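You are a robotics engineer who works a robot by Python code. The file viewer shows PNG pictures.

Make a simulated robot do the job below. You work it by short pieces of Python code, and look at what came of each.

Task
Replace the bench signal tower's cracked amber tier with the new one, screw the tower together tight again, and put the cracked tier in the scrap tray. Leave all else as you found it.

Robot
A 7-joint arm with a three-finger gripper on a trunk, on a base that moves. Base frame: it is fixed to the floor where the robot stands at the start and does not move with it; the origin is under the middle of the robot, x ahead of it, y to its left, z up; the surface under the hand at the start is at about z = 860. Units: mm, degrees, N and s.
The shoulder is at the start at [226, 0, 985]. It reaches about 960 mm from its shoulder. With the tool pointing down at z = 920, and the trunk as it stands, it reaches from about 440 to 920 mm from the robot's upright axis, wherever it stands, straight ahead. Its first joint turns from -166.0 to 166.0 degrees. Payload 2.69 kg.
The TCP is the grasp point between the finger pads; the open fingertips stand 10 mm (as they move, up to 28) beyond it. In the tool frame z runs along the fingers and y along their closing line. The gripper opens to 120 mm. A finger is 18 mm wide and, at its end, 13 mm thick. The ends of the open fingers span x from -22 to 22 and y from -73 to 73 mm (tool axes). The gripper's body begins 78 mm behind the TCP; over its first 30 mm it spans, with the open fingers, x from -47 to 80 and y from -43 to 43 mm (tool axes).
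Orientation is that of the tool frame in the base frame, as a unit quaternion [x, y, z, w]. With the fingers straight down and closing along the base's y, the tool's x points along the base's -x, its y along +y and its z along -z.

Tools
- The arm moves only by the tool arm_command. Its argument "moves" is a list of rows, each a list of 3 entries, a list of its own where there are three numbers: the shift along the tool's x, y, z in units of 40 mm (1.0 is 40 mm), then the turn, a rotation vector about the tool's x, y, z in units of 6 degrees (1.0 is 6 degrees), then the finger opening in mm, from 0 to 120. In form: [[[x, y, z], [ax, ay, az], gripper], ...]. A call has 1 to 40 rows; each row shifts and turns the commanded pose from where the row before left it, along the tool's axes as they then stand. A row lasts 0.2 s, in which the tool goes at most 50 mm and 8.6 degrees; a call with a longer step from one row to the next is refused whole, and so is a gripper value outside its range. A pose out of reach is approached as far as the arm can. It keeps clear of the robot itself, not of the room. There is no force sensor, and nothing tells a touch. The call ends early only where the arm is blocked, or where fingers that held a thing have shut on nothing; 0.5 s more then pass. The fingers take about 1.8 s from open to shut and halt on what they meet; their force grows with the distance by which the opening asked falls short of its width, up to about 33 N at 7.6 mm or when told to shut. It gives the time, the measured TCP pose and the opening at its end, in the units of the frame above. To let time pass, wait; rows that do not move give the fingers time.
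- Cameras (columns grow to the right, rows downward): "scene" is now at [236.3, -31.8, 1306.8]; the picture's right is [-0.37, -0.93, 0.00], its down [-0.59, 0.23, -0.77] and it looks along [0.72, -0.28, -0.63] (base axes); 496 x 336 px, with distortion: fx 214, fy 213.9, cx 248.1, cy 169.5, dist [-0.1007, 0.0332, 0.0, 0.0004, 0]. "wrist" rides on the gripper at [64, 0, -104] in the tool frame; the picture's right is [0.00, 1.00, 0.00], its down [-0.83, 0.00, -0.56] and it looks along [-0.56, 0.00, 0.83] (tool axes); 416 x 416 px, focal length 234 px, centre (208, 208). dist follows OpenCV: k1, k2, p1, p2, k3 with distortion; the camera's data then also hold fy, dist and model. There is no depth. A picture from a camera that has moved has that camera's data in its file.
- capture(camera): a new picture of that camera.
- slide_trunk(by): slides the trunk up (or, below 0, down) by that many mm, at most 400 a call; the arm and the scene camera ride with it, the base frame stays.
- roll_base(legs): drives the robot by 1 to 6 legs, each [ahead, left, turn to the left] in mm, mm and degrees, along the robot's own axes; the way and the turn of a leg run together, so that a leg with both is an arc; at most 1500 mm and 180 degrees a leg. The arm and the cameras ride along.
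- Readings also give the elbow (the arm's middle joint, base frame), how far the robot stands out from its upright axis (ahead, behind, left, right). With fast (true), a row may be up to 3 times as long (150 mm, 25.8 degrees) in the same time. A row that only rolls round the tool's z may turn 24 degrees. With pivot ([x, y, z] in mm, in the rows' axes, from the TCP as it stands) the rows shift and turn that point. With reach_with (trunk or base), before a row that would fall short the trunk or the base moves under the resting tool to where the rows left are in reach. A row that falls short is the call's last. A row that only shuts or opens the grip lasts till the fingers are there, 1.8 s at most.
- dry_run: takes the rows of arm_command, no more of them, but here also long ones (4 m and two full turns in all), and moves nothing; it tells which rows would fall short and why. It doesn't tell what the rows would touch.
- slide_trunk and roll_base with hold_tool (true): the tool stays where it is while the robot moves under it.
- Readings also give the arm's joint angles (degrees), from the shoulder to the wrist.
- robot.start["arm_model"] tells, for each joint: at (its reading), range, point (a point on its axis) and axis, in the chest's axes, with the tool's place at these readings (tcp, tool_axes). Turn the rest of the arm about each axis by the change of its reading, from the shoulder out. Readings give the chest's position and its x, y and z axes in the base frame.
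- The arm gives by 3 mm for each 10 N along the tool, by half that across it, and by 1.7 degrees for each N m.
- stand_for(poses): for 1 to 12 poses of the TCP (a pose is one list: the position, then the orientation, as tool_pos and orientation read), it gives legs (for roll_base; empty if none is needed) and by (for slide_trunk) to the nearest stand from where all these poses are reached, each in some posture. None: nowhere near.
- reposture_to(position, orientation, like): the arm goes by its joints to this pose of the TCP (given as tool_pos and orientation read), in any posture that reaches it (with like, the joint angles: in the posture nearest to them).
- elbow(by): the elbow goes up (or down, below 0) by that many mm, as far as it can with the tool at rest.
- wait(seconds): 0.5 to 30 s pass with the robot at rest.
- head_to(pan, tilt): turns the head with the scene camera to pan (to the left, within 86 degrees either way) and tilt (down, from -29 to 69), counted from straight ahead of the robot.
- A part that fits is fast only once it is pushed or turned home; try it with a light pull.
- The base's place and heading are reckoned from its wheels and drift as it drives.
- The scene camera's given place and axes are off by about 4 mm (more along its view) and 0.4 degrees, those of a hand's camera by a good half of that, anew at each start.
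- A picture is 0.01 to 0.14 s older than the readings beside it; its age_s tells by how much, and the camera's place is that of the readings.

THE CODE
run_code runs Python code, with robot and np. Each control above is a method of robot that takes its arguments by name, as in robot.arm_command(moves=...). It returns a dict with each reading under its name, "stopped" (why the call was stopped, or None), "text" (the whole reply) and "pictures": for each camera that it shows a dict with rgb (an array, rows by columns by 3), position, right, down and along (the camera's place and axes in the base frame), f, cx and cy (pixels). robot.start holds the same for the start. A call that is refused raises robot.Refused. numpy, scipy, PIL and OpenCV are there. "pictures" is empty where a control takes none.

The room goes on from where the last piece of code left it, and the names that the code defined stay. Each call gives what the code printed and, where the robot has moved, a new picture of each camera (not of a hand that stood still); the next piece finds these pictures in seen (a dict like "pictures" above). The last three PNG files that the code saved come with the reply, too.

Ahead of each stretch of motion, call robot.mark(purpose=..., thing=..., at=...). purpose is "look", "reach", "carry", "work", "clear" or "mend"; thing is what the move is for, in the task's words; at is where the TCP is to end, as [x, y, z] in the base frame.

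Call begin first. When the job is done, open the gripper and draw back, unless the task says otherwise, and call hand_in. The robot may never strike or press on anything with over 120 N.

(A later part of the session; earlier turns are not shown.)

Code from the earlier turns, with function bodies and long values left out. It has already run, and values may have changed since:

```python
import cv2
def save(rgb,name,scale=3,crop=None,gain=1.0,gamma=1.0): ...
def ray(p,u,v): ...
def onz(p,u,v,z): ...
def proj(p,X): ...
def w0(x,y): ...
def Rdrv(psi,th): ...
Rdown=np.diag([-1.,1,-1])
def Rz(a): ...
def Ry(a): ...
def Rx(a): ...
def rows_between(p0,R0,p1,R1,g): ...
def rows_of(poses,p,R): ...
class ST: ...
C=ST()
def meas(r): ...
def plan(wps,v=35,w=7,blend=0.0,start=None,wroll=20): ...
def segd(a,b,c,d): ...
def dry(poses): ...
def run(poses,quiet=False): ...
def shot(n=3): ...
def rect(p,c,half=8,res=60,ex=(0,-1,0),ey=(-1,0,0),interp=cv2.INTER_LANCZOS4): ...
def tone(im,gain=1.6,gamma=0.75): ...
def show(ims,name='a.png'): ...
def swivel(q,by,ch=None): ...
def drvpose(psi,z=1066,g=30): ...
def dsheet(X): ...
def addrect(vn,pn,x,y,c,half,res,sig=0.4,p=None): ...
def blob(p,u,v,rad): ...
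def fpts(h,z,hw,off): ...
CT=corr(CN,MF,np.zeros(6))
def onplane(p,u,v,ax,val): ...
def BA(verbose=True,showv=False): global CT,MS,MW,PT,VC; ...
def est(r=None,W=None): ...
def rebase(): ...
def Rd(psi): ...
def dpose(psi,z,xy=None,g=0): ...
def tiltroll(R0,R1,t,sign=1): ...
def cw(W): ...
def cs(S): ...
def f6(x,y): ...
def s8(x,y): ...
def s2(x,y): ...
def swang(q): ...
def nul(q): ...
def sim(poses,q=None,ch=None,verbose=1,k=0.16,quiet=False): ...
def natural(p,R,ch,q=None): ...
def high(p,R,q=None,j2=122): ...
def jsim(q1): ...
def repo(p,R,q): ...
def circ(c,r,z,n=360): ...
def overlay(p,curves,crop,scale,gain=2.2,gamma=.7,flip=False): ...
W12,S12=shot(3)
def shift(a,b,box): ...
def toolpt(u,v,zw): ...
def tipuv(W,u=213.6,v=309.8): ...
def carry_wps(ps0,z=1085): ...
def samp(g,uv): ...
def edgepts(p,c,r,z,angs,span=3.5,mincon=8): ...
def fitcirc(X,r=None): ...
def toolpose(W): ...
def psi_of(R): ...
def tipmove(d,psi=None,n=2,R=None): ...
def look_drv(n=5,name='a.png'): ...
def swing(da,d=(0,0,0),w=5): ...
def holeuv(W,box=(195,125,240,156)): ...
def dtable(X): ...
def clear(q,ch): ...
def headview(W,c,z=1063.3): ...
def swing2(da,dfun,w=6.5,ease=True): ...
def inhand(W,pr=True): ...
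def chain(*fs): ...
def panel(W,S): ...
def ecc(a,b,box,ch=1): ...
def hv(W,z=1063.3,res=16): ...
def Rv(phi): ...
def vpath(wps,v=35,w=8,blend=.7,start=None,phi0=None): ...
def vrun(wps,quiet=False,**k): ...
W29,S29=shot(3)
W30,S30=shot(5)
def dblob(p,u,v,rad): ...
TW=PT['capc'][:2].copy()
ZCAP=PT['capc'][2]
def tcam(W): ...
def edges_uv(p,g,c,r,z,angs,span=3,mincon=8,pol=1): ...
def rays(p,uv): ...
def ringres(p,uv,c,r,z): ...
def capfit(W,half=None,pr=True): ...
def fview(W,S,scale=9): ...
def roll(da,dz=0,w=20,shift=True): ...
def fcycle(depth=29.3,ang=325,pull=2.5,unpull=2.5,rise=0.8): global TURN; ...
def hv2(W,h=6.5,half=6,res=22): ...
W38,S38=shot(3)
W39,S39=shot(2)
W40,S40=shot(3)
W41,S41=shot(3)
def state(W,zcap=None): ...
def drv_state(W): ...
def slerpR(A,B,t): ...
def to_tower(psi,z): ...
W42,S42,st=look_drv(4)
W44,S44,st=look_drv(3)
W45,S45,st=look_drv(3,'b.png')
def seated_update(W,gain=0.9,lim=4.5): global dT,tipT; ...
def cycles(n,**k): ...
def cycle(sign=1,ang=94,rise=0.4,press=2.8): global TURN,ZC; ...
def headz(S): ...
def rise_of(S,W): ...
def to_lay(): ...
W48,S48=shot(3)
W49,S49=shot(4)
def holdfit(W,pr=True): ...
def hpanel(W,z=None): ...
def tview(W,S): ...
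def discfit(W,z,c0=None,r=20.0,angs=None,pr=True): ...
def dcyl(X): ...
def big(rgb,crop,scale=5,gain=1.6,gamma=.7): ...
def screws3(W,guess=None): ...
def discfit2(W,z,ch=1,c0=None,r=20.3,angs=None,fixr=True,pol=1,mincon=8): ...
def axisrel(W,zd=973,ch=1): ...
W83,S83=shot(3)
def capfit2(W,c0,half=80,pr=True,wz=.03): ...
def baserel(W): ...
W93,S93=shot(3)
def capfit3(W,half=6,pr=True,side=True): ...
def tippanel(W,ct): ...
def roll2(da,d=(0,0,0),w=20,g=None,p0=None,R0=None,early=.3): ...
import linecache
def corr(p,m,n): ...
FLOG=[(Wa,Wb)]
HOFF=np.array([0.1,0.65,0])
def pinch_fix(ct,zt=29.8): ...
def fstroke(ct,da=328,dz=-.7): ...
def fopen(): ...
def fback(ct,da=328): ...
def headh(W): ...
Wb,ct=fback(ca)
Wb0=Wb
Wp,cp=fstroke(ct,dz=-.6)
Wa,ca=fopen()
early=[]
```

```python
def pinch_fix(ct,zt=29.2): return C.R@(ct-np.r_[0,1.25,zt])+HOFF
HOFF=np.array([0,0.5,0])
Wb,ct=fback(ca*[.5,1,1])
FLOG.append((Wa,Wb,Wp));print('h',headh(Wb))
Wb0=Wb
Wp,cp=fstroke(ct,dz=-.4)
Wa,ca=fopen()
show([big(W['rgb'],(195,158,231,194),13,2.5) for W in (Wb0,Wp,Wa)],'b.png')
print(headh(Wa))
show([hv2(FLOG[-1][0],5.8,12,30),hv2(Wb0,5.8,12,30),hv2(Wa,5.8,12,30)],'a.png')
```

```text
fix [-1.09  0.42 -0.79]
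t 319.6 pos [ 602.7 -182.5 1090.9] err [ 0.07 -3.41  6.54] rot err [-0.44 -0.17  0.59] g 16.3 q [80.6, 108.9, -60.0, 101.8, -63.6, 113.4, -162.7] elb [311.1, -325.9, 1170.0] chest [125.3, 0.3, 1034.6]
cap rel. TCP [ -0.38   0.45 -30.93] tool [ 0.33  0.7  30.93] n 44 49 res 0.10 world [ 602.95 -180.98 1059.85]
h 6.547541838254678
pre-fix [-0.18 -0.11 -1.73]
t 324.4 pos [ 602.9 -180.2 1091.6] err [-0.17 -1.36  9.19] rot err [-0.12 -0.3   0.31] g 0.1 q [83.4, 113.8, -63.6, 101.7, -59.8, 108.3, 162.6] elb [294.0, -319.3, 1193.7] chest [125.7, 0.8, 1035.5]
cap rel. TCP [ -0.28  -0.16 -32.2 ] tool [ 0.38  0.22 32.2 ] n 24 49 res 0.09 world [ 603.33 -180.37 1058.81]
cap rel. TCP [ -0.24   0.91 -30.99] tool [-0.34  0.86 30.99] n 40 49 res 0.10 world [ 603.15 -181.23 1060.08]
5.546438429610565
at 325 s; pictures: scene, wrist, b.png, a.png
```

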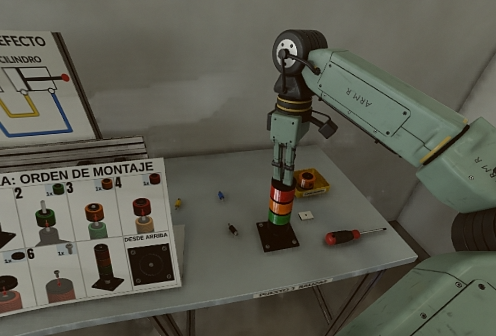

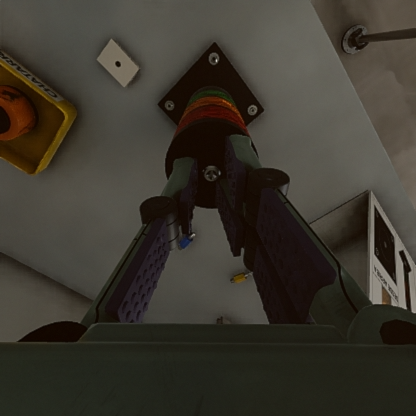

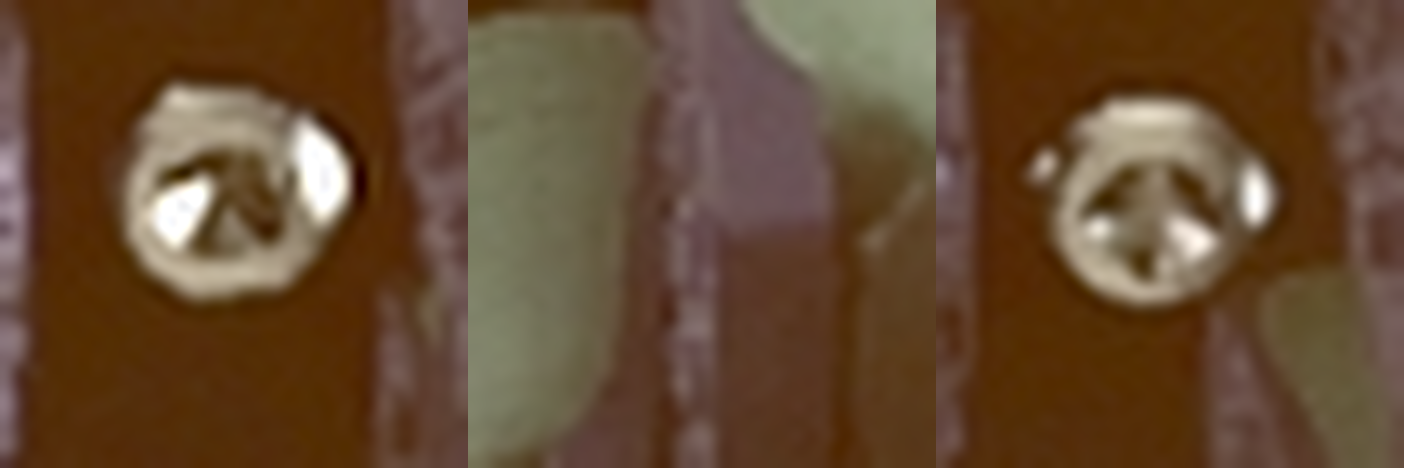

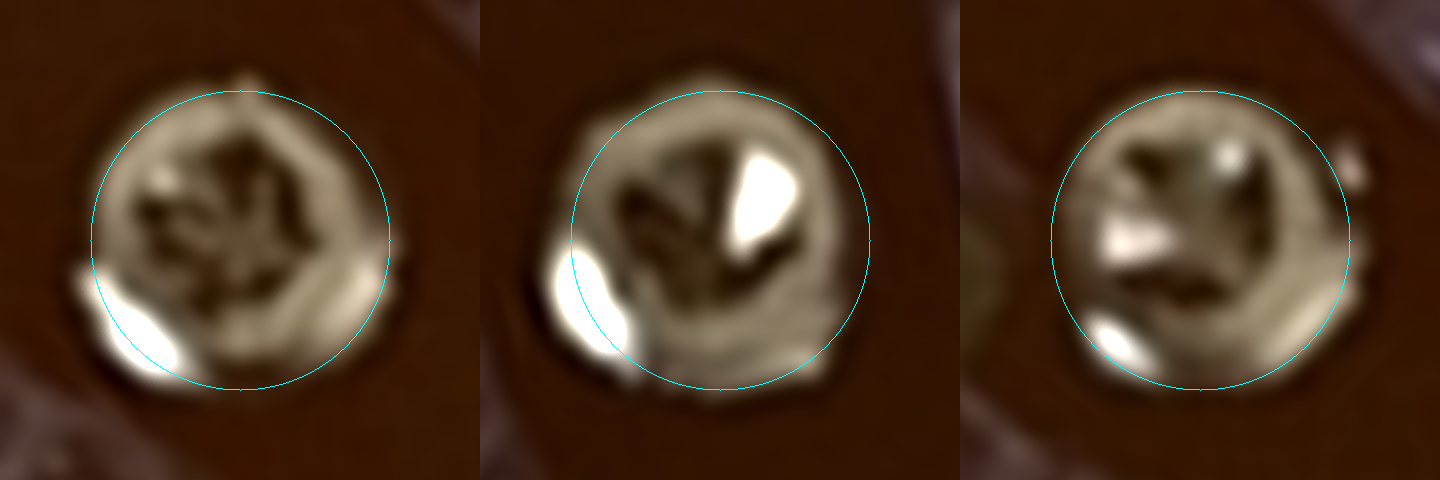

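```python
robot.mark(purpose="clear",thing="tower screw",at=[float(TW[0]),float(TW[1]),1106])
print(C.p,C.r['tool_pos'])
p0=C.p.copy()
run([(p0+[0,0,9],C.R,17),(p0+[0,0,22],C.R,22)])
W104,S104=shot(6)
ct=capfit3(W104,16)
HOFF=np.zeros(3)
print(headh(W104),headh(W30),headh(W49))
show([hv2(W30,5.8,12,30),hv2(W49,5.8,12,30),hv2(W104,5.8,12,30)],'a.png')
show([big(W['rgb'],(155,70,265,205),5,2.5) for W in (W30,W49,W104)],'b.png')
```

```text
[ 603.07 -178.84 1082.41] [602.3, -182.6, 1091.5]
t 326.1 pos [ 603.1 -181.8 1109.9] err [ 0.03 -2.96  5.49] rot err [ 0.04 -0.11  0.41] g 22.2 q [81.8, 113.6, -61.2, 99.0, -60.0, 111.8, 162.9] elb [302.0, -315.7, 1195.2] chest [126.1, 0.5, 1035.5]
cap rel. TCP [ -0.94   0.59 -51.09] tool [ 0.39  1.21 51.09] n 48 49 res 0.09 world [ 602.79 -180.94 1059.01]
7.149543704375572 7.1594239965859945 9.347593713433277
at 326 s; pictures: scene, wrist, a.png, b.png
```

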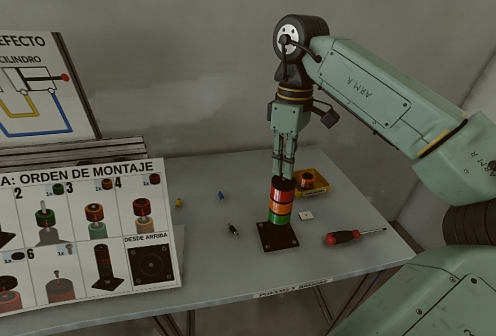

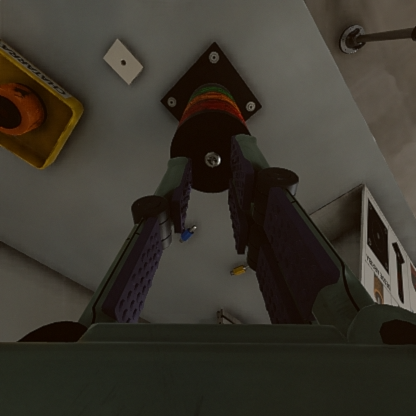

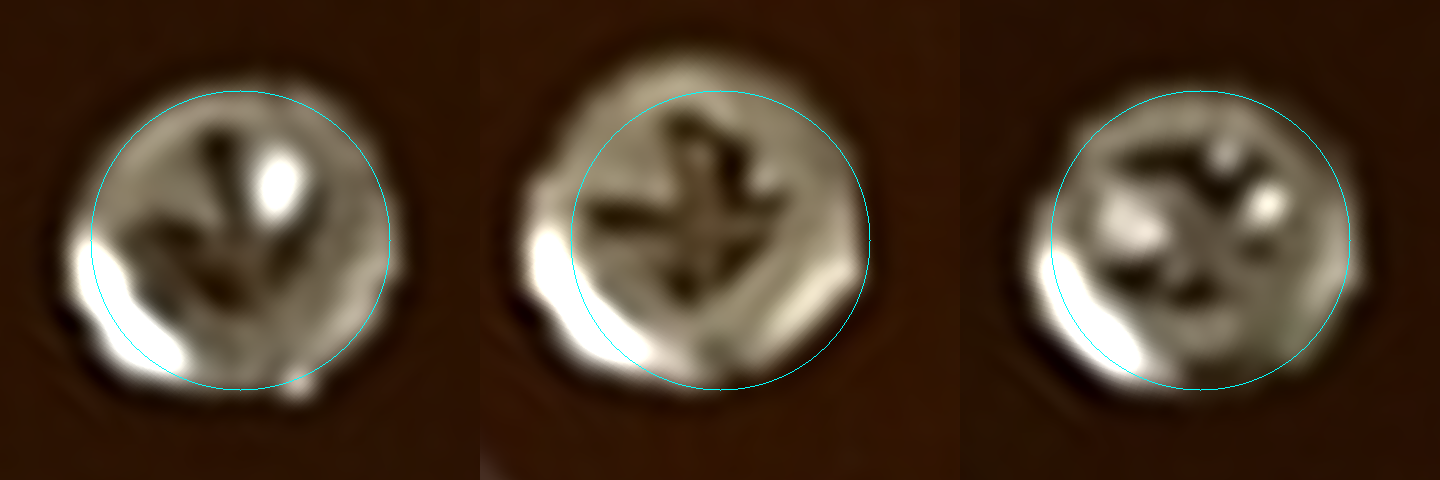

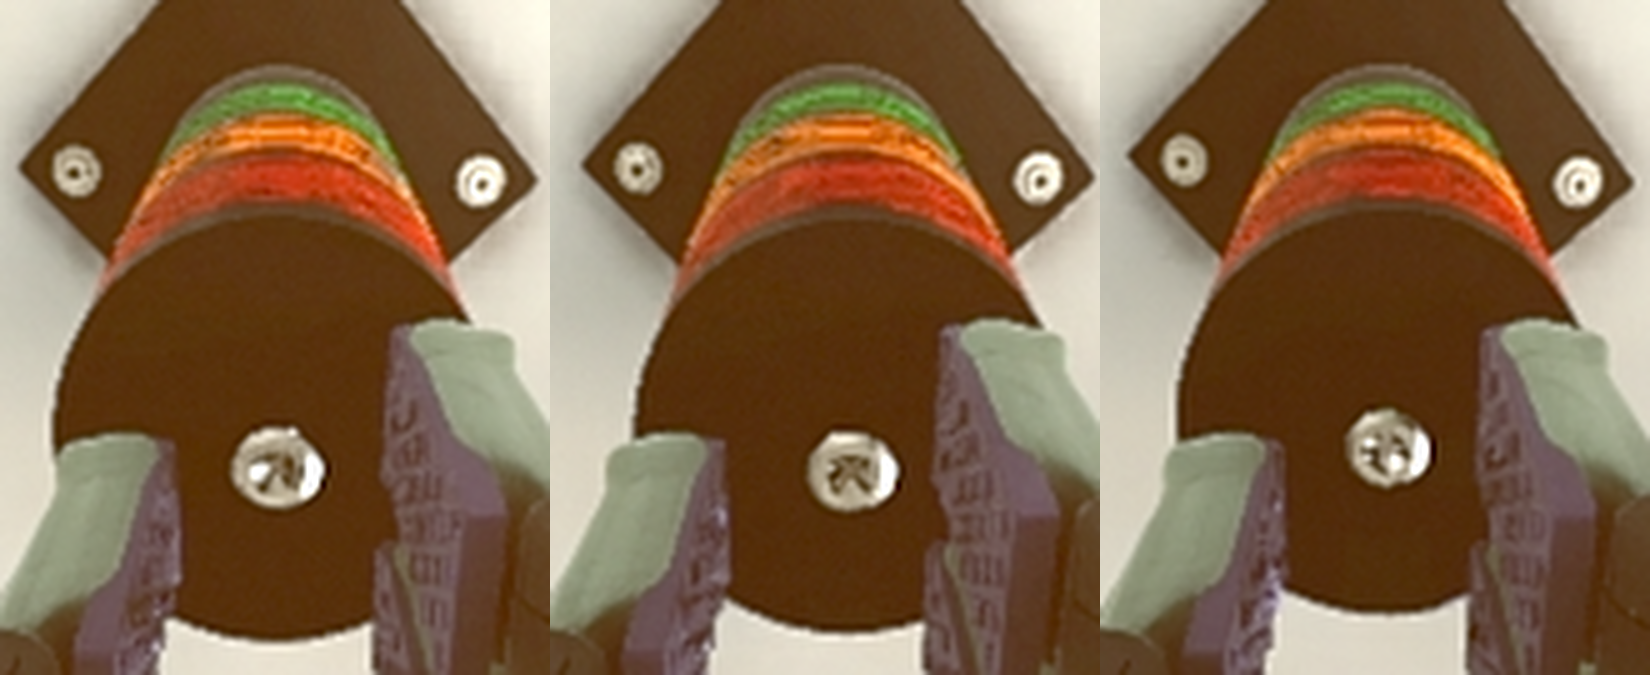

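```python
ims=[]
for W in (W29,W48,W93,W83):
    im=tone(rect(cw(W),(548,-400,878),(125,32),5),2.2,.75).copy()
    cv2.line(im,(0,160),(1250,160),(0,255,255),1)
    ims.append(im)
show(np.vstack(ims),'a.png')
show([big(W29['rgb'],(170,85,255,285),5,2),big(W48['rgb'],(160,85,245,285),5,2),big(W38['rgb'],(170,85,255,285),5,2)],'b.png')
show([hv2(Wa,5.5,12,40),hv2(W104,5.5,12,40)],'c.png')
```

```text
at 326 s; pictures: a.png, b.png, c.png
```

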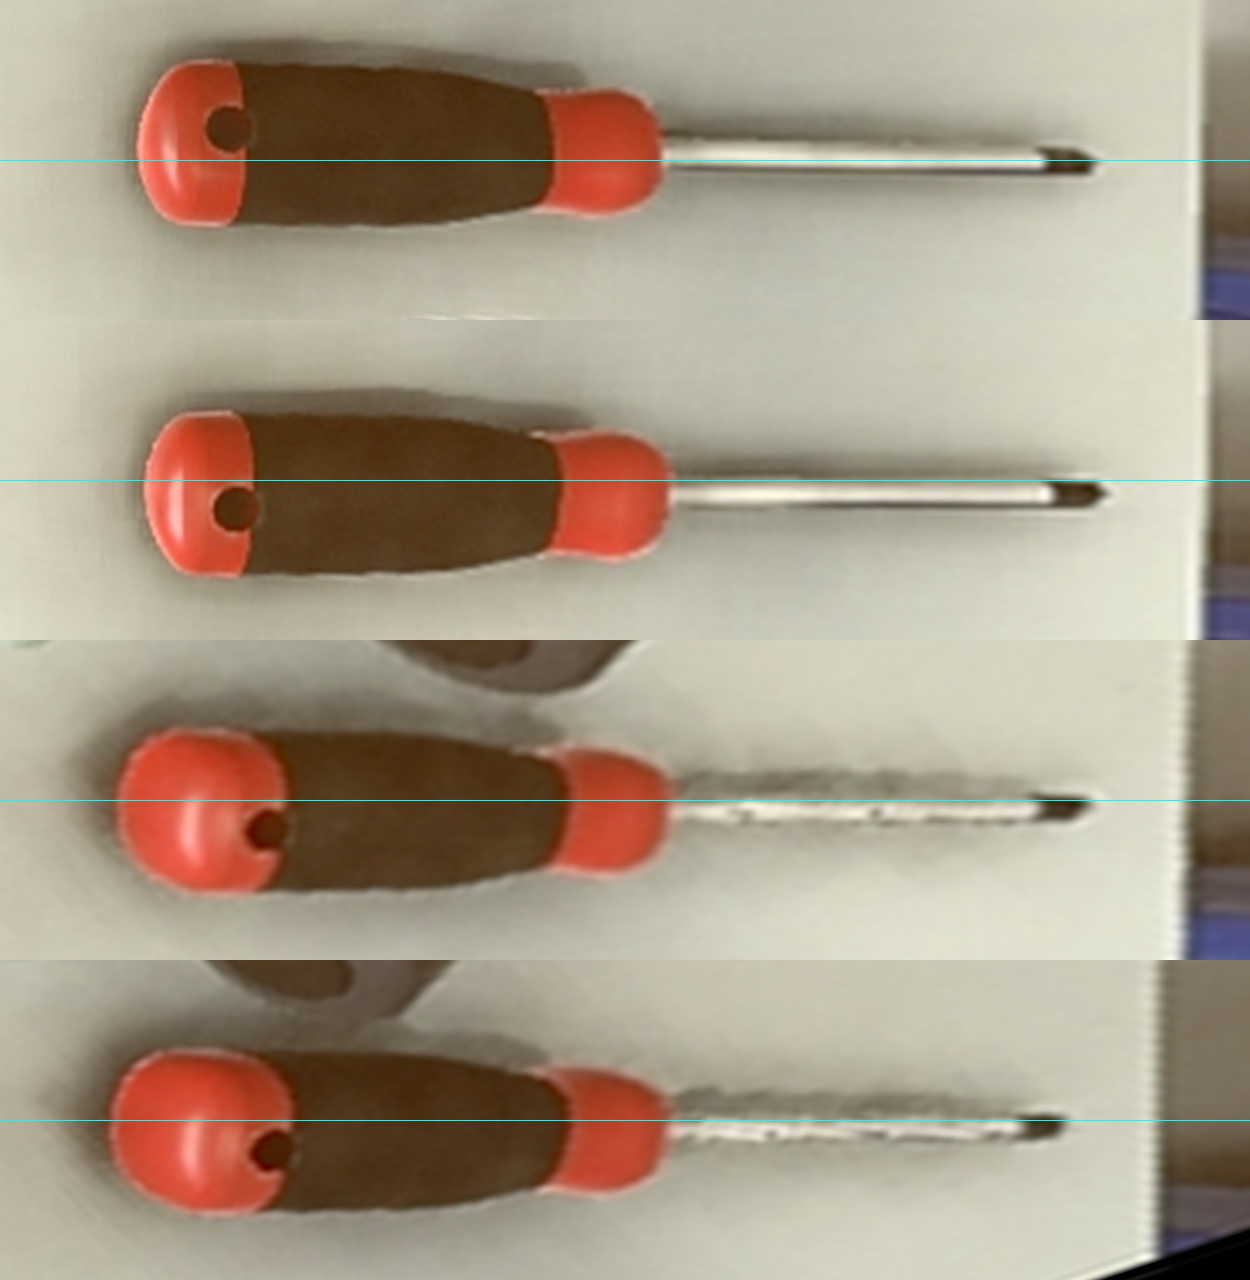

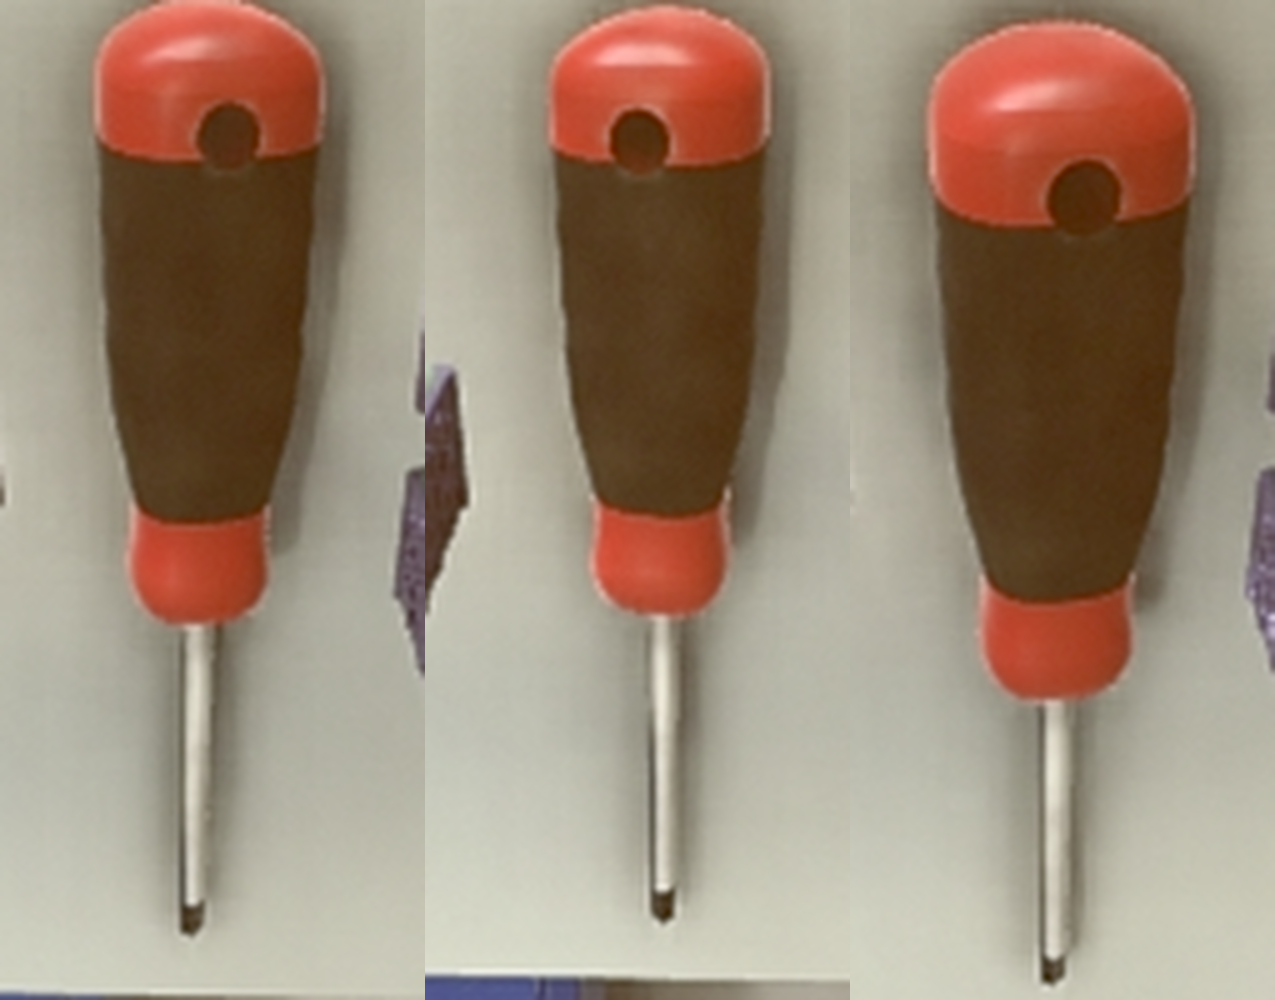

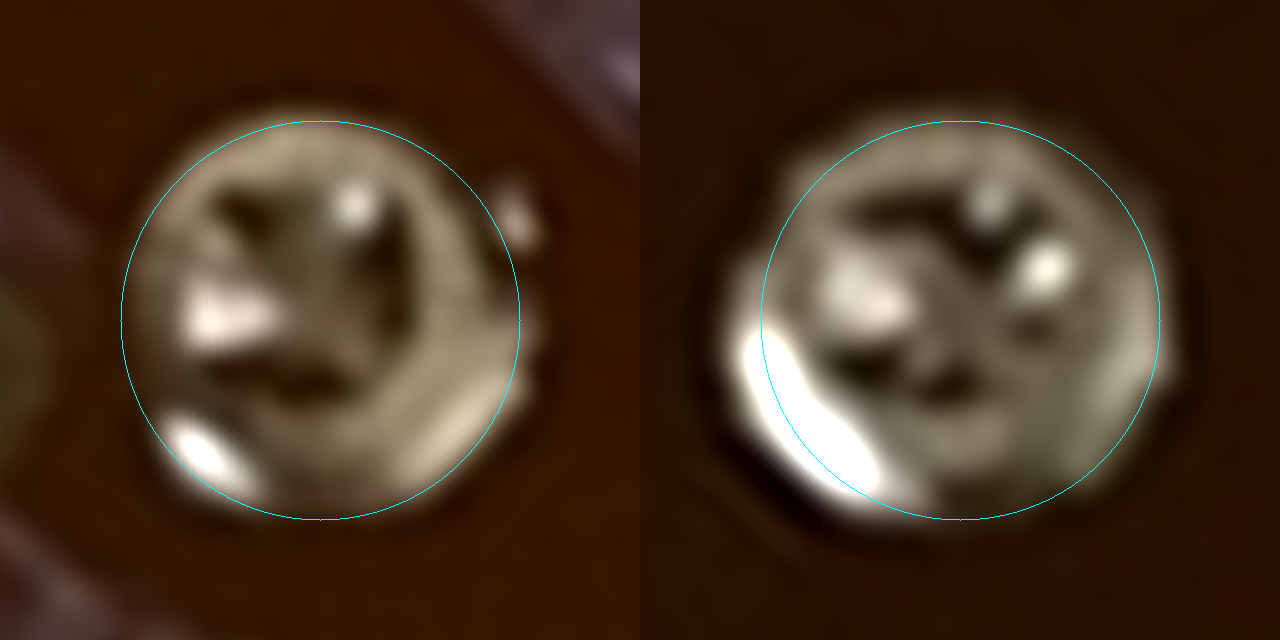

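```python
w=cw(W48);ho=onz(w,*dblob(W48,203,113.4,4),891.0);ti=onz(w,207.4,266,866.3);bu=onz(w,207.2,105,875.5)
e=(ti-bu)[:2];e/=np.linalg.norm(e);yaw=np.degrees(np.arctan2(e[1],e[0]));print(ho,ti,bu,yaw)
Rp4=Rz(yaw)@Ry(-4.3)@Rdown
ax0=bu[:2]+e*((ho[:2]-bu[:2])@e);PD4=np.r_[ax0+e*27.2,890.3];print(PD4)
rebase();print(C.phi)
ps=vpath([(C.p+[-2,-8,12],-300,22),([585,-260,1118],-240,50),([553,-335,1030],-150,50),(PD4+[0,2,80],yaw-6,50)],w=8.4,v=30,blend=.8)
ps+=plan([(PD4+[0,2,40],Rp4,50)],start=ps[-1],v=30)
print(len(ps));sim(ps,verbose=0);d=dry(ps);print(d)
assert sim.m[0]>25 and d.startswith('every')
robot.mark(purpose="reach",thing="screwdriver",at=[float(x) for x in PD4])
r=run(ps)
W105,S105=shot(3);print(est()[0])
show([big(W105['rgb'],(165,80,255,295),5,2),big(W38['rgb'],(165,80,255,295),5,2)],'b.png')
```

```text
[ 543.14 -317.95  891.  ] [ 544.81 -502.96  866.3 ] [ 545.38 -316.78  875.5 ] -90.17683678776456
[ 545.3  -345.15  890.3 ]
-314
30
29 [ 545. -343.  930.] [ 99.  92. -72. 109. -86. 107. -80.] e0.0 elb [ 201. -359. 1061.] tow 43 sheet 102
   min clear [ 43.08 102.46] max err 0.0
every row is in reach
t 332.6 pos [ 548.  -342.4  931.5] err [2.7  0.75 1.2 ] rot err [-0.08  0.17  0.25] g 50.2 q [101.6, 102.6, -79.3, 108.9, -78.8, 96.5, -81.3] elb [189.3, -348.3, 1123.0] chest [127.2, -0.2, 1035.7]
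[ 547.45 -343.17  930.72]
at 333 s; pictures: scene, wrist, b.png
```

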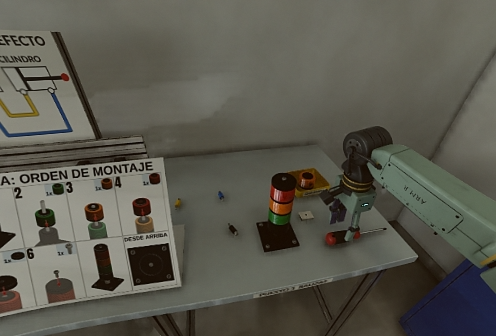

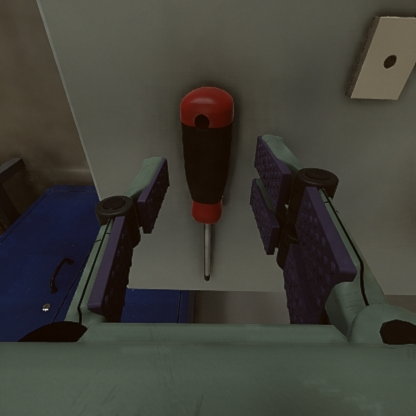

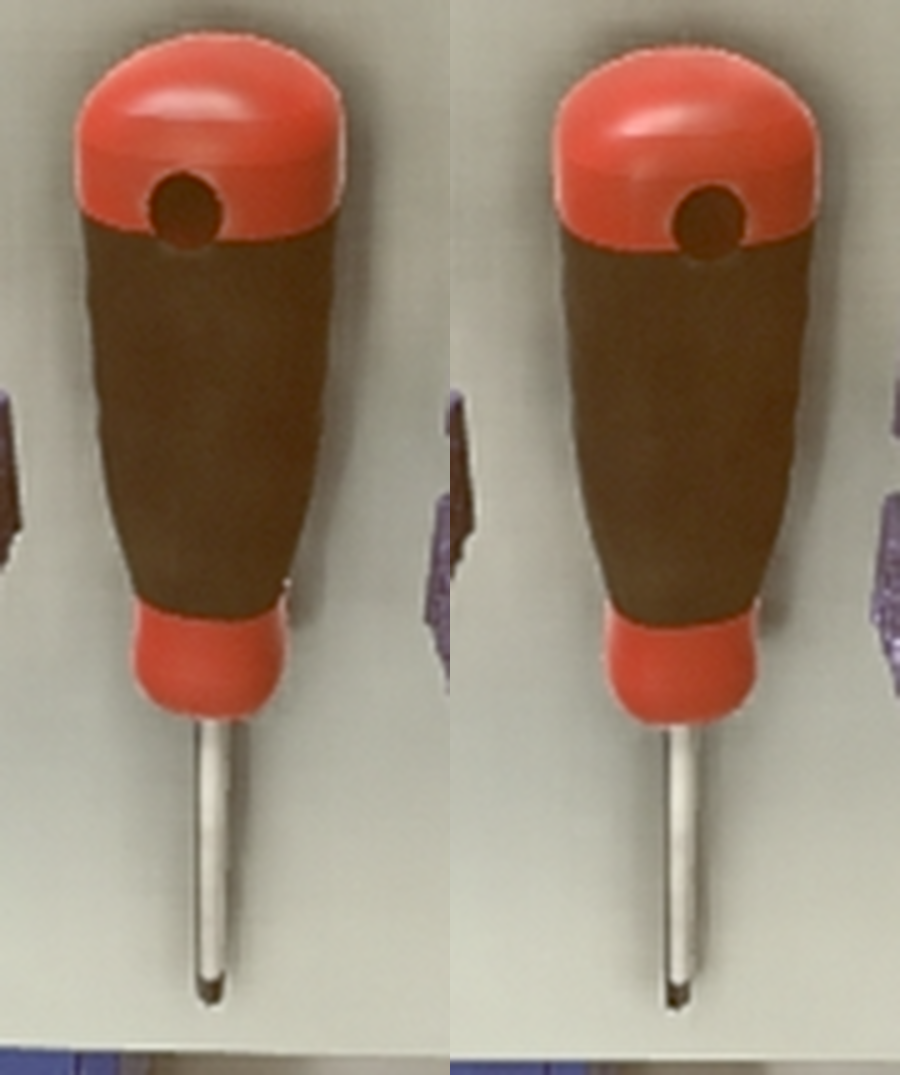

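```python
w=cw(W105);tp=toolpose(W105)[0]
ho=onz(w,*dblob(W105,202,122,5),891.0);bu=onz(w,207.0,110,875.5);print(ho,bu,tp)
ax0=bu[:2]+e*((ho[:2]-bu[:2])@e);PD4=np.r_[ax0+e*27.2,890.0];print(PD4-tp)
rebase();tg=np.r_[C.p[:2]+PD4[:2]-tp[:2],890.0]
r=run(plan([(tg,Rp4,46)],v=20))
W106,S106=shot(2);print(est()[0]);inhand(W106);inhand(W39)
save(np.hstack([W['rgb'][::-1,::-1][80:330,150:265] for W in (W39,W106)]),'a.png',4,None,2.2,0.7)
```

```text
[ 541.67 -318.69  891.  ] [ 544.49 -317.96  875.5 ] [ 547.18 -343.93  929.93]
[ -2.78  -1.97 -39.93]
t 333.9 pos [ 542.9 -346.9  889.8] err [-1.77 -1.75 -0.2 ] rot err [ 0.08 -0.01 -0.07] g 46.7 q [102.6, 99.7, -83.2, 111.1, -82.7, 93.5, -80.5] elb [181.8, -350.7, 1099.2] chest [127.2, -0.0, 1035.7]
[ 543.21 -346.69  889.31]
collar end, butt end, butt u, shaft u [258.72  92.44 213.07 215.12]
collar end, butt end, butt u, shaft u [257.05    nan 210.41 212.84]
at 334 s; pictures: scene, wrist, a.png
```

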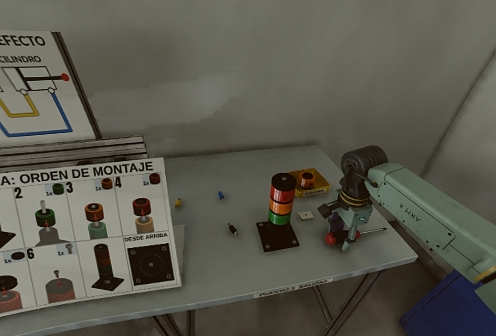

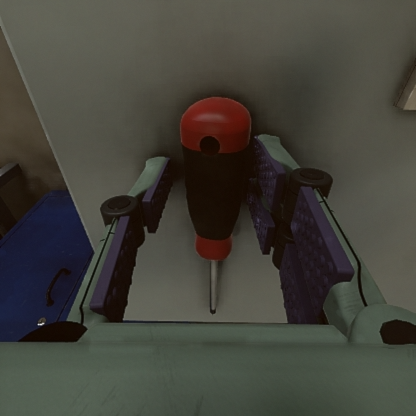

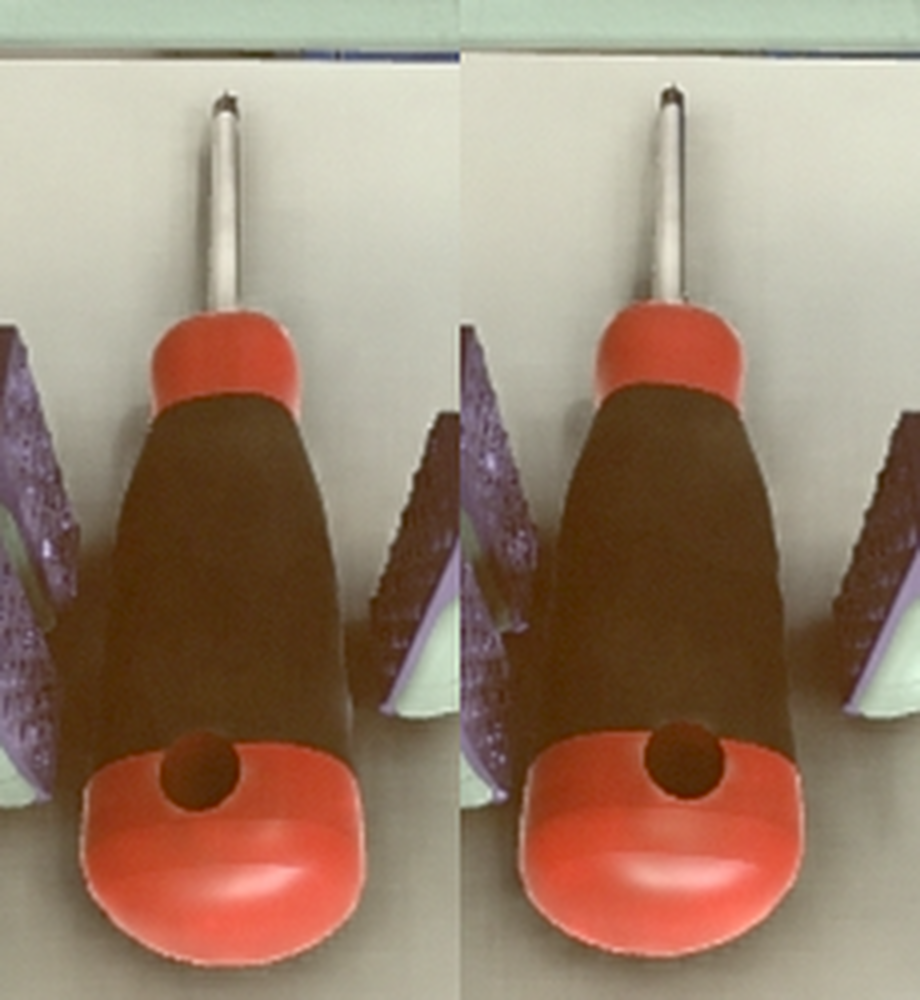

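```python
p0=C.p+[1.3,-.8,.6]
r=run([(p0,C.R,42),(p0,C.R,0)]);PICK4=est();W107,S107=shot(3);inhand(W107)
robot.mark(purpose="carry",thing="screwdriver",at=[float(x) for x in dpose(55,1078)[0]])
r=run([(C.p+[0,0,6],C.R,0),(C.p+[0,0,22],C.R,0)])
W108,S108=shot(3);inhand(W108);inhand(W41);print([tipuv(W) for W in (W12,W40,W41,W42,W44,W45,W107,W108)])
save(np.hstack([W['rgb'][::-1,::-1][80:330,150:265] for W in (W41,W107,W108)]),'a.png',4,None,2.2,0.7)
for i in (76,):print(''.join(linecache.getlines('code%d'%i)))
```

```text
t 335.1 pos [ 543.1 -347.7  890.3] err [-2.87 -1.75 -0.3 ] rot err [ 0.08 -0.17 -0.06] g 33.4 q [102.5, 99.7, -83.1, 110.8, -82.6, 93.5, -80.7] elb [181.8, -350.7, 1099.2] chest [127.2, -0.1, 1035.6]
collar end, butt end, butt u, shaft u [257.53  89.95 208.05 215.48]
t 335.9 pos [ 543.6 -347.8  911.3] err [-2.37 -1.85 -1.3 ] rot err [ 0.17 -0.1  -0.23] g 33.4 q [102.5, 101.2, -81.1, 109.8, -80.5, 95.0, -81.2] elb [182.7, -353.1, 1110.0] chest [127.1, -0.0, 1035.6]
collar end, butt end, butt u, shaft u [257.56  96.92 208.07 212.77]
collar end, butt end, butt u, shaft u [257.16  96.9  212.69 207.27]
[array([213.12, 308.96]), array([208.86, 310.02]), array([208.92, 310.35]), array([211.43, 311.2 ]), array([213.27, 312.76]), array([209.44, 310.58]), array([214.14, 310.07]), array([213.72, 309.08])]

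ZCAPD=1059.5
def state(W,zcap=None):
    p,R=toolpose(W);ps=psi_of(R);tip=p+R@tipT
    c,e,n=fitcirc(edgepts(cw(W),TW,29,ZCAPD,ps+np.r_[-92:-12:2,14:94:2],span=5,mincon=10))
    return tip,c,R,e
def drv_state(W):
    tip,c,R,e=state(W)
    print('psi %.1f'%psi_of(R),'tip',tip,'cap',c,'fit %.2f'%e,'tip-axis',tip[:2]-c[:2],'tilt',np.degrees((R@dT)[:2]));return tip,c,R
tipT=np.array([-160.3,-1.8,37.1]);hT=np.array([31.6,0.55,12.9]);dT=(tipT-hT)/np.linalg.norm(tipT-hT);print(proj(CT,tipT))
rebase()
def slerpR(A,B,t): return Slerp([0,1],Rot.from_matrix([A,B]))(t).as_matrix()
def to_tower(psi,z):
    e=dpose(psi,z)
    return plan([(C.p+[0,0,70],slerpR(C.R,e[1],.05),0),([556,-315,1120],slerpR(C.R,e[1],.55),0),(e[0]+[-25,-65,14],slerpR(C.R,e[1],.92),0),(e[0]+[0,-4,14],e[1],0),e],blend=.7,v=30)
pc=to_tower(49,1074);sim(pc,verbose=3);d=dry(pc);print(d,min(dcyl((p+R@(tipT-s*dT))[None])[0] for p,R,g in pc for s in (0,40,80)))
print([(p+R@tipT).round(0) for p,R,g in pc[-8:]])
at 336 s; pictures: scene, wrist, a.png
```

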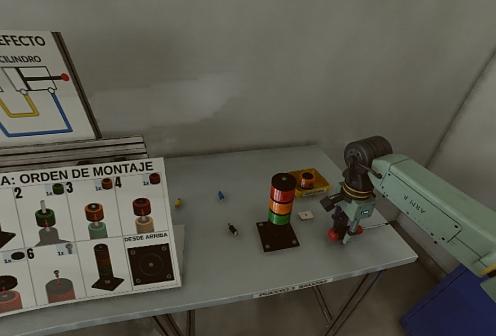

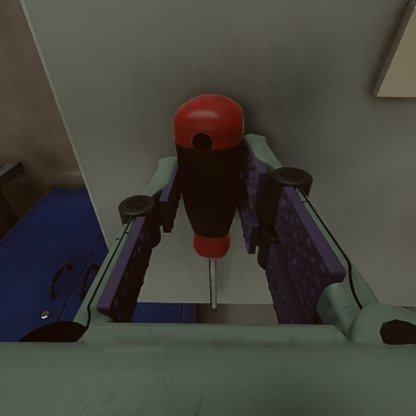

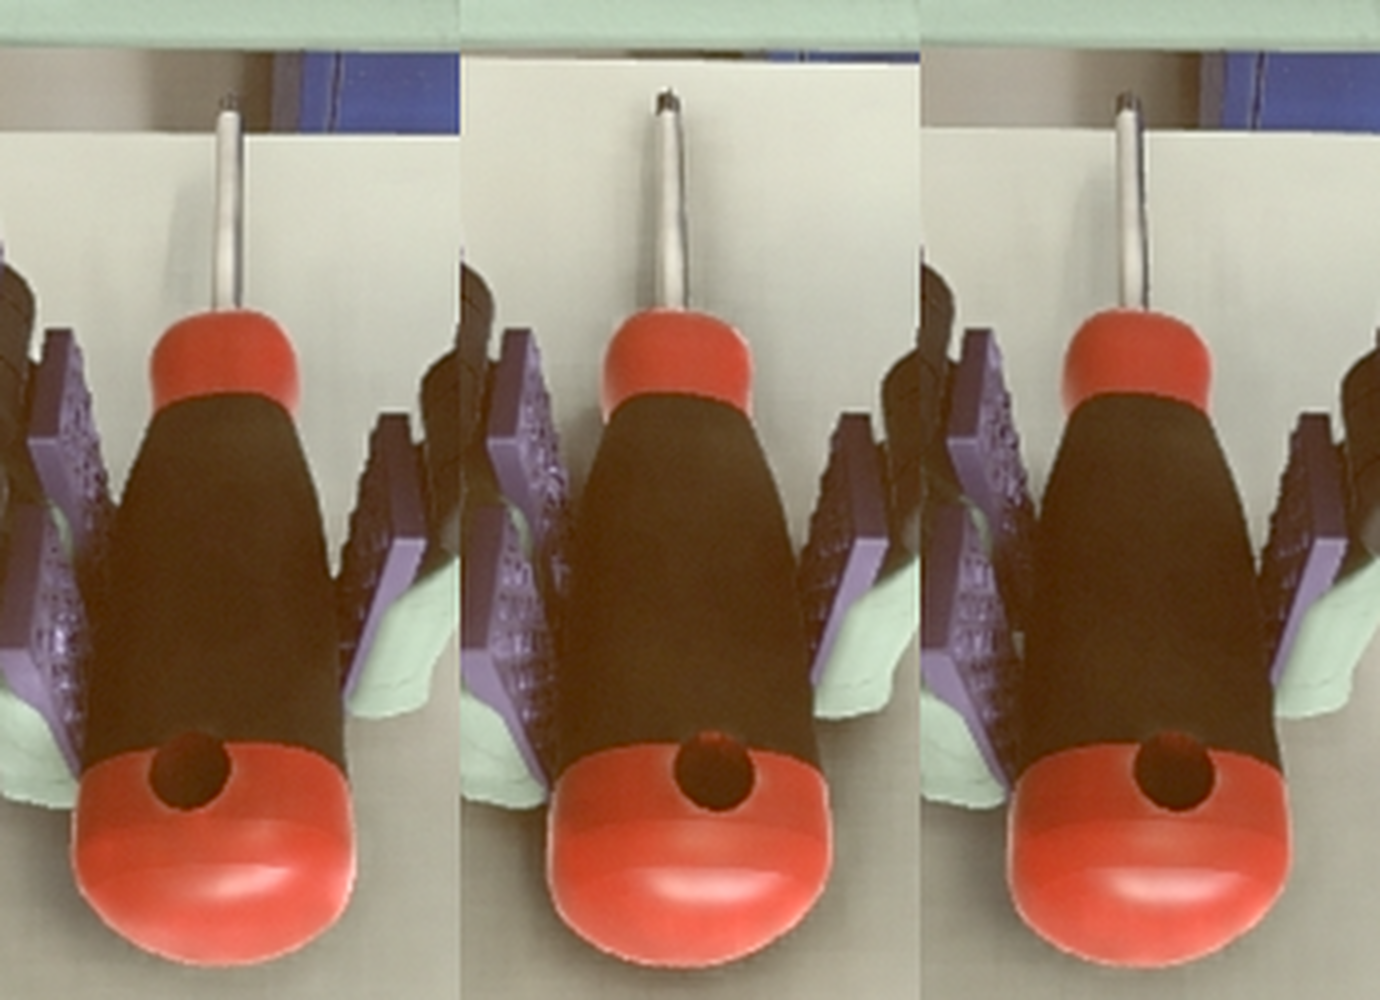

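```python
tipT=np.array([-160.5,3.5,37.0]);hT=np.array([31.6,-1.3,12.9]);dT=(tipT-hT)/np.linalg.norm(tipT-hT);print(proj(CT,tipT))
rebase()
pc=to_tower(58,1078);sim(pc,verbose=4);d=dry(pc);m=min(dcyl((p+R@(tipT-s*dT))[None])[0] for p,R,g in pc for s in (0,40,80));print(d,m)
assert d.startswith('every') and m>10 and sim.m[0]>20
r=run(pc)
W109,S109,st=look_drv(5);inhand(W109)
```

```text
[213.53 312.54]
0 [ 544. -348.  926.] [103. 101. -79. 109. -79.  96. -82.] e0.0 elb [ 184. -351. 1113.] tow 49 sheet 98
4 [ 547. -337. 1024.] [100.  98. -65.  95. -65. 108. -80.] e0.0 elb [ 199. -354. 1102.] tow 96 sheet 194
8 [ 555. -318. 1107.] [ 93.  89. -48.  83. -54. 115. -63.] e0.0 elb [ 237. -361. 1053.] tow 149 sheet 211
12 [ 565. -279. 1209.] [ 85.  83. -30.  81. -46. 107. -39.] e0.0 elb [ 278. -358. 1019.] tow 184 sheet 157
16 [ 592. -204. 1249.] [ 78.  73. -23.  97. -50.  89. -21.] e0.0 elb [ 315. -343.  960.] tow 159 sheet 91
17 [ 595. -196. 1242.] [ 77.  71. -22.  99. -51.  88. -20.] e0.0 elb [ 319. -339.  948.] tow 148 sheet 81
   min clear [49.46 81.18] max err 0.0
every row is in reach 12.0
t 340.0 pos [ 595.6 -193.  1242.3] err [0.52 2.53 0.41] rot err [-0.4   0.09 -0.33] g 33.4 q [103.2, 92.6, -55.9, 99.4, -15.8, 68.3, -48.6] elb [171.2, -356.0, 1071.1] chest [127.4, -0.2, 1035.6]
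psi 57.9 tip [ 604.57 -181.23 1076.73] cap [ 602.74 -182.41   28.55] fit 0.06 tip-axis [1.83 1.19] tilt [ 0.16 -0.53]
collar end, butt end, butt u, shaft u [257.53  94.24 210.57 213.  ]
at 340 s; pictures: scene, wrist, a.png
```

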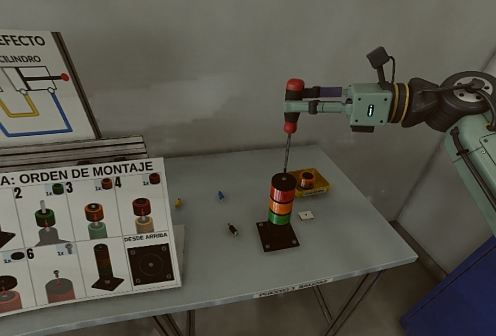

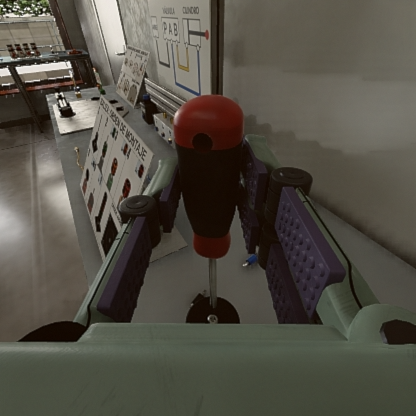

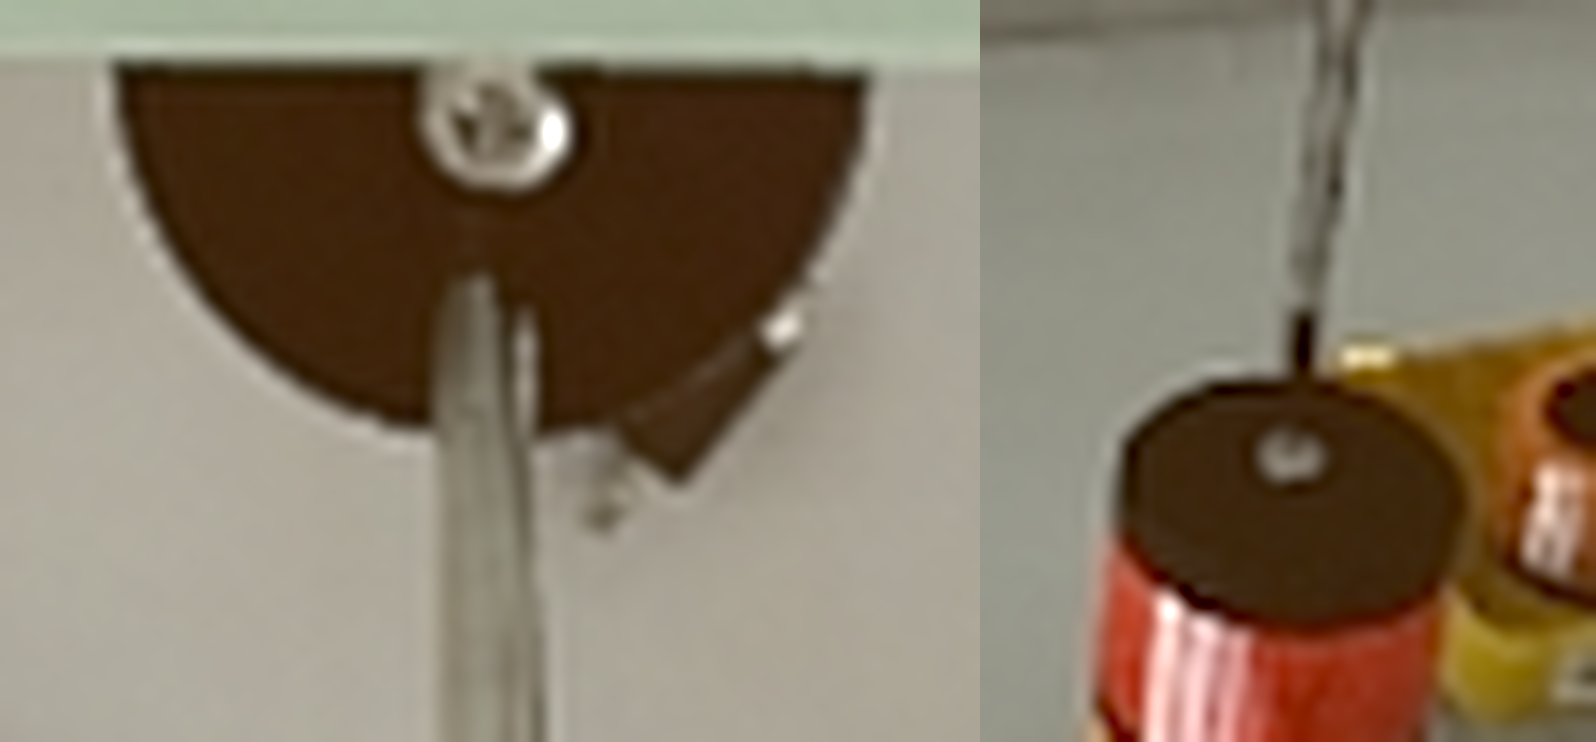

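```python
def headpos(S):
    s=cs(S);c=fitcirc(edgepts(s,TW,29,ZCAP,np.r_[-125:75:3],span=7,mincon=15))[0]
    u,v=proj(s,[c[0],c[1],ZCAP+4]);u,v=blob(S,u,v,4.0)
    f=np.r_[c[:2]-s['position'][:2],0];f/=np.linalg.norm(f);o,r_=ray(s,u,v);t=((np.r_[c[:2],0]-o)@f)/(r_@f);X=o+t*r_
    return round(X[2]-ZCAP,2),round((X-np.r_[c[:2],0])@np.cross(f,[0,0,1]),2),round(u,2),round(v,2)
for k in ('S2','S3','S15','S22','S26','S42','S46','S109'):
    try: print(k,headpos(globals()[k]))
    except Exception as ex: print(k,ex)
rebase();tip,c,R=st
r=run(tipmove([*(c[:2]-tip[:2]),1068.5-tip[2]],58,2))
W110,S110,st=look_drv(5)
```

```text
S2 (np.float64(4.18), np.float64(0.0), np.float64(284.4), np.float64(178.46))
S3 (np.float64(4.77), np.float64(-0.34), np.float64(284.25), np.float64(178.45))
S15 (np.float64(-0.22), np.float64(0.14), np.float64(285.56), np.float64(180.7))
S22 (np.float64(4.66), np.float64(-0.29), np.float64(284.25), np.float64(178.45))
S26 (np.float64(5.03), np.float64(-0.31), np.float64(284.29), np.float64(178.31))
S42 (np.float64(6.36), np.float64(0.17), np.float64(284.21), np.float64(177.78))
S46 (np.float64(7.11), np.float64(0.23), np.float64(284.25), np.float64(178.28))
S109 (np.float64(4.22), np.float64(-0.45), np.float64(284.18), np.float64(178.6))
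t 340.7 pos [ 594.  -196.3 1233.5] err [ 0.08 -0.18  0.33] rot err [ 0.06 -0.02  0.16] g 33.4 q [103.1, 91.4, -56.4, 99.6, -16.0, 68.8, -49.2] elb [172.6, -357.1, 1062.1] chest [127.3, -0.2, 1035.7]
psi 58.5 tip [ 604.92 -182.72 1069.  ] cap [ 603.24 -182.51   28.55] fit 0.09 tip-axis [ 1.68 -0.21] tilt [ 0.28 -0.14]
at 341 s; pictures: scene, wrist, a.png
```

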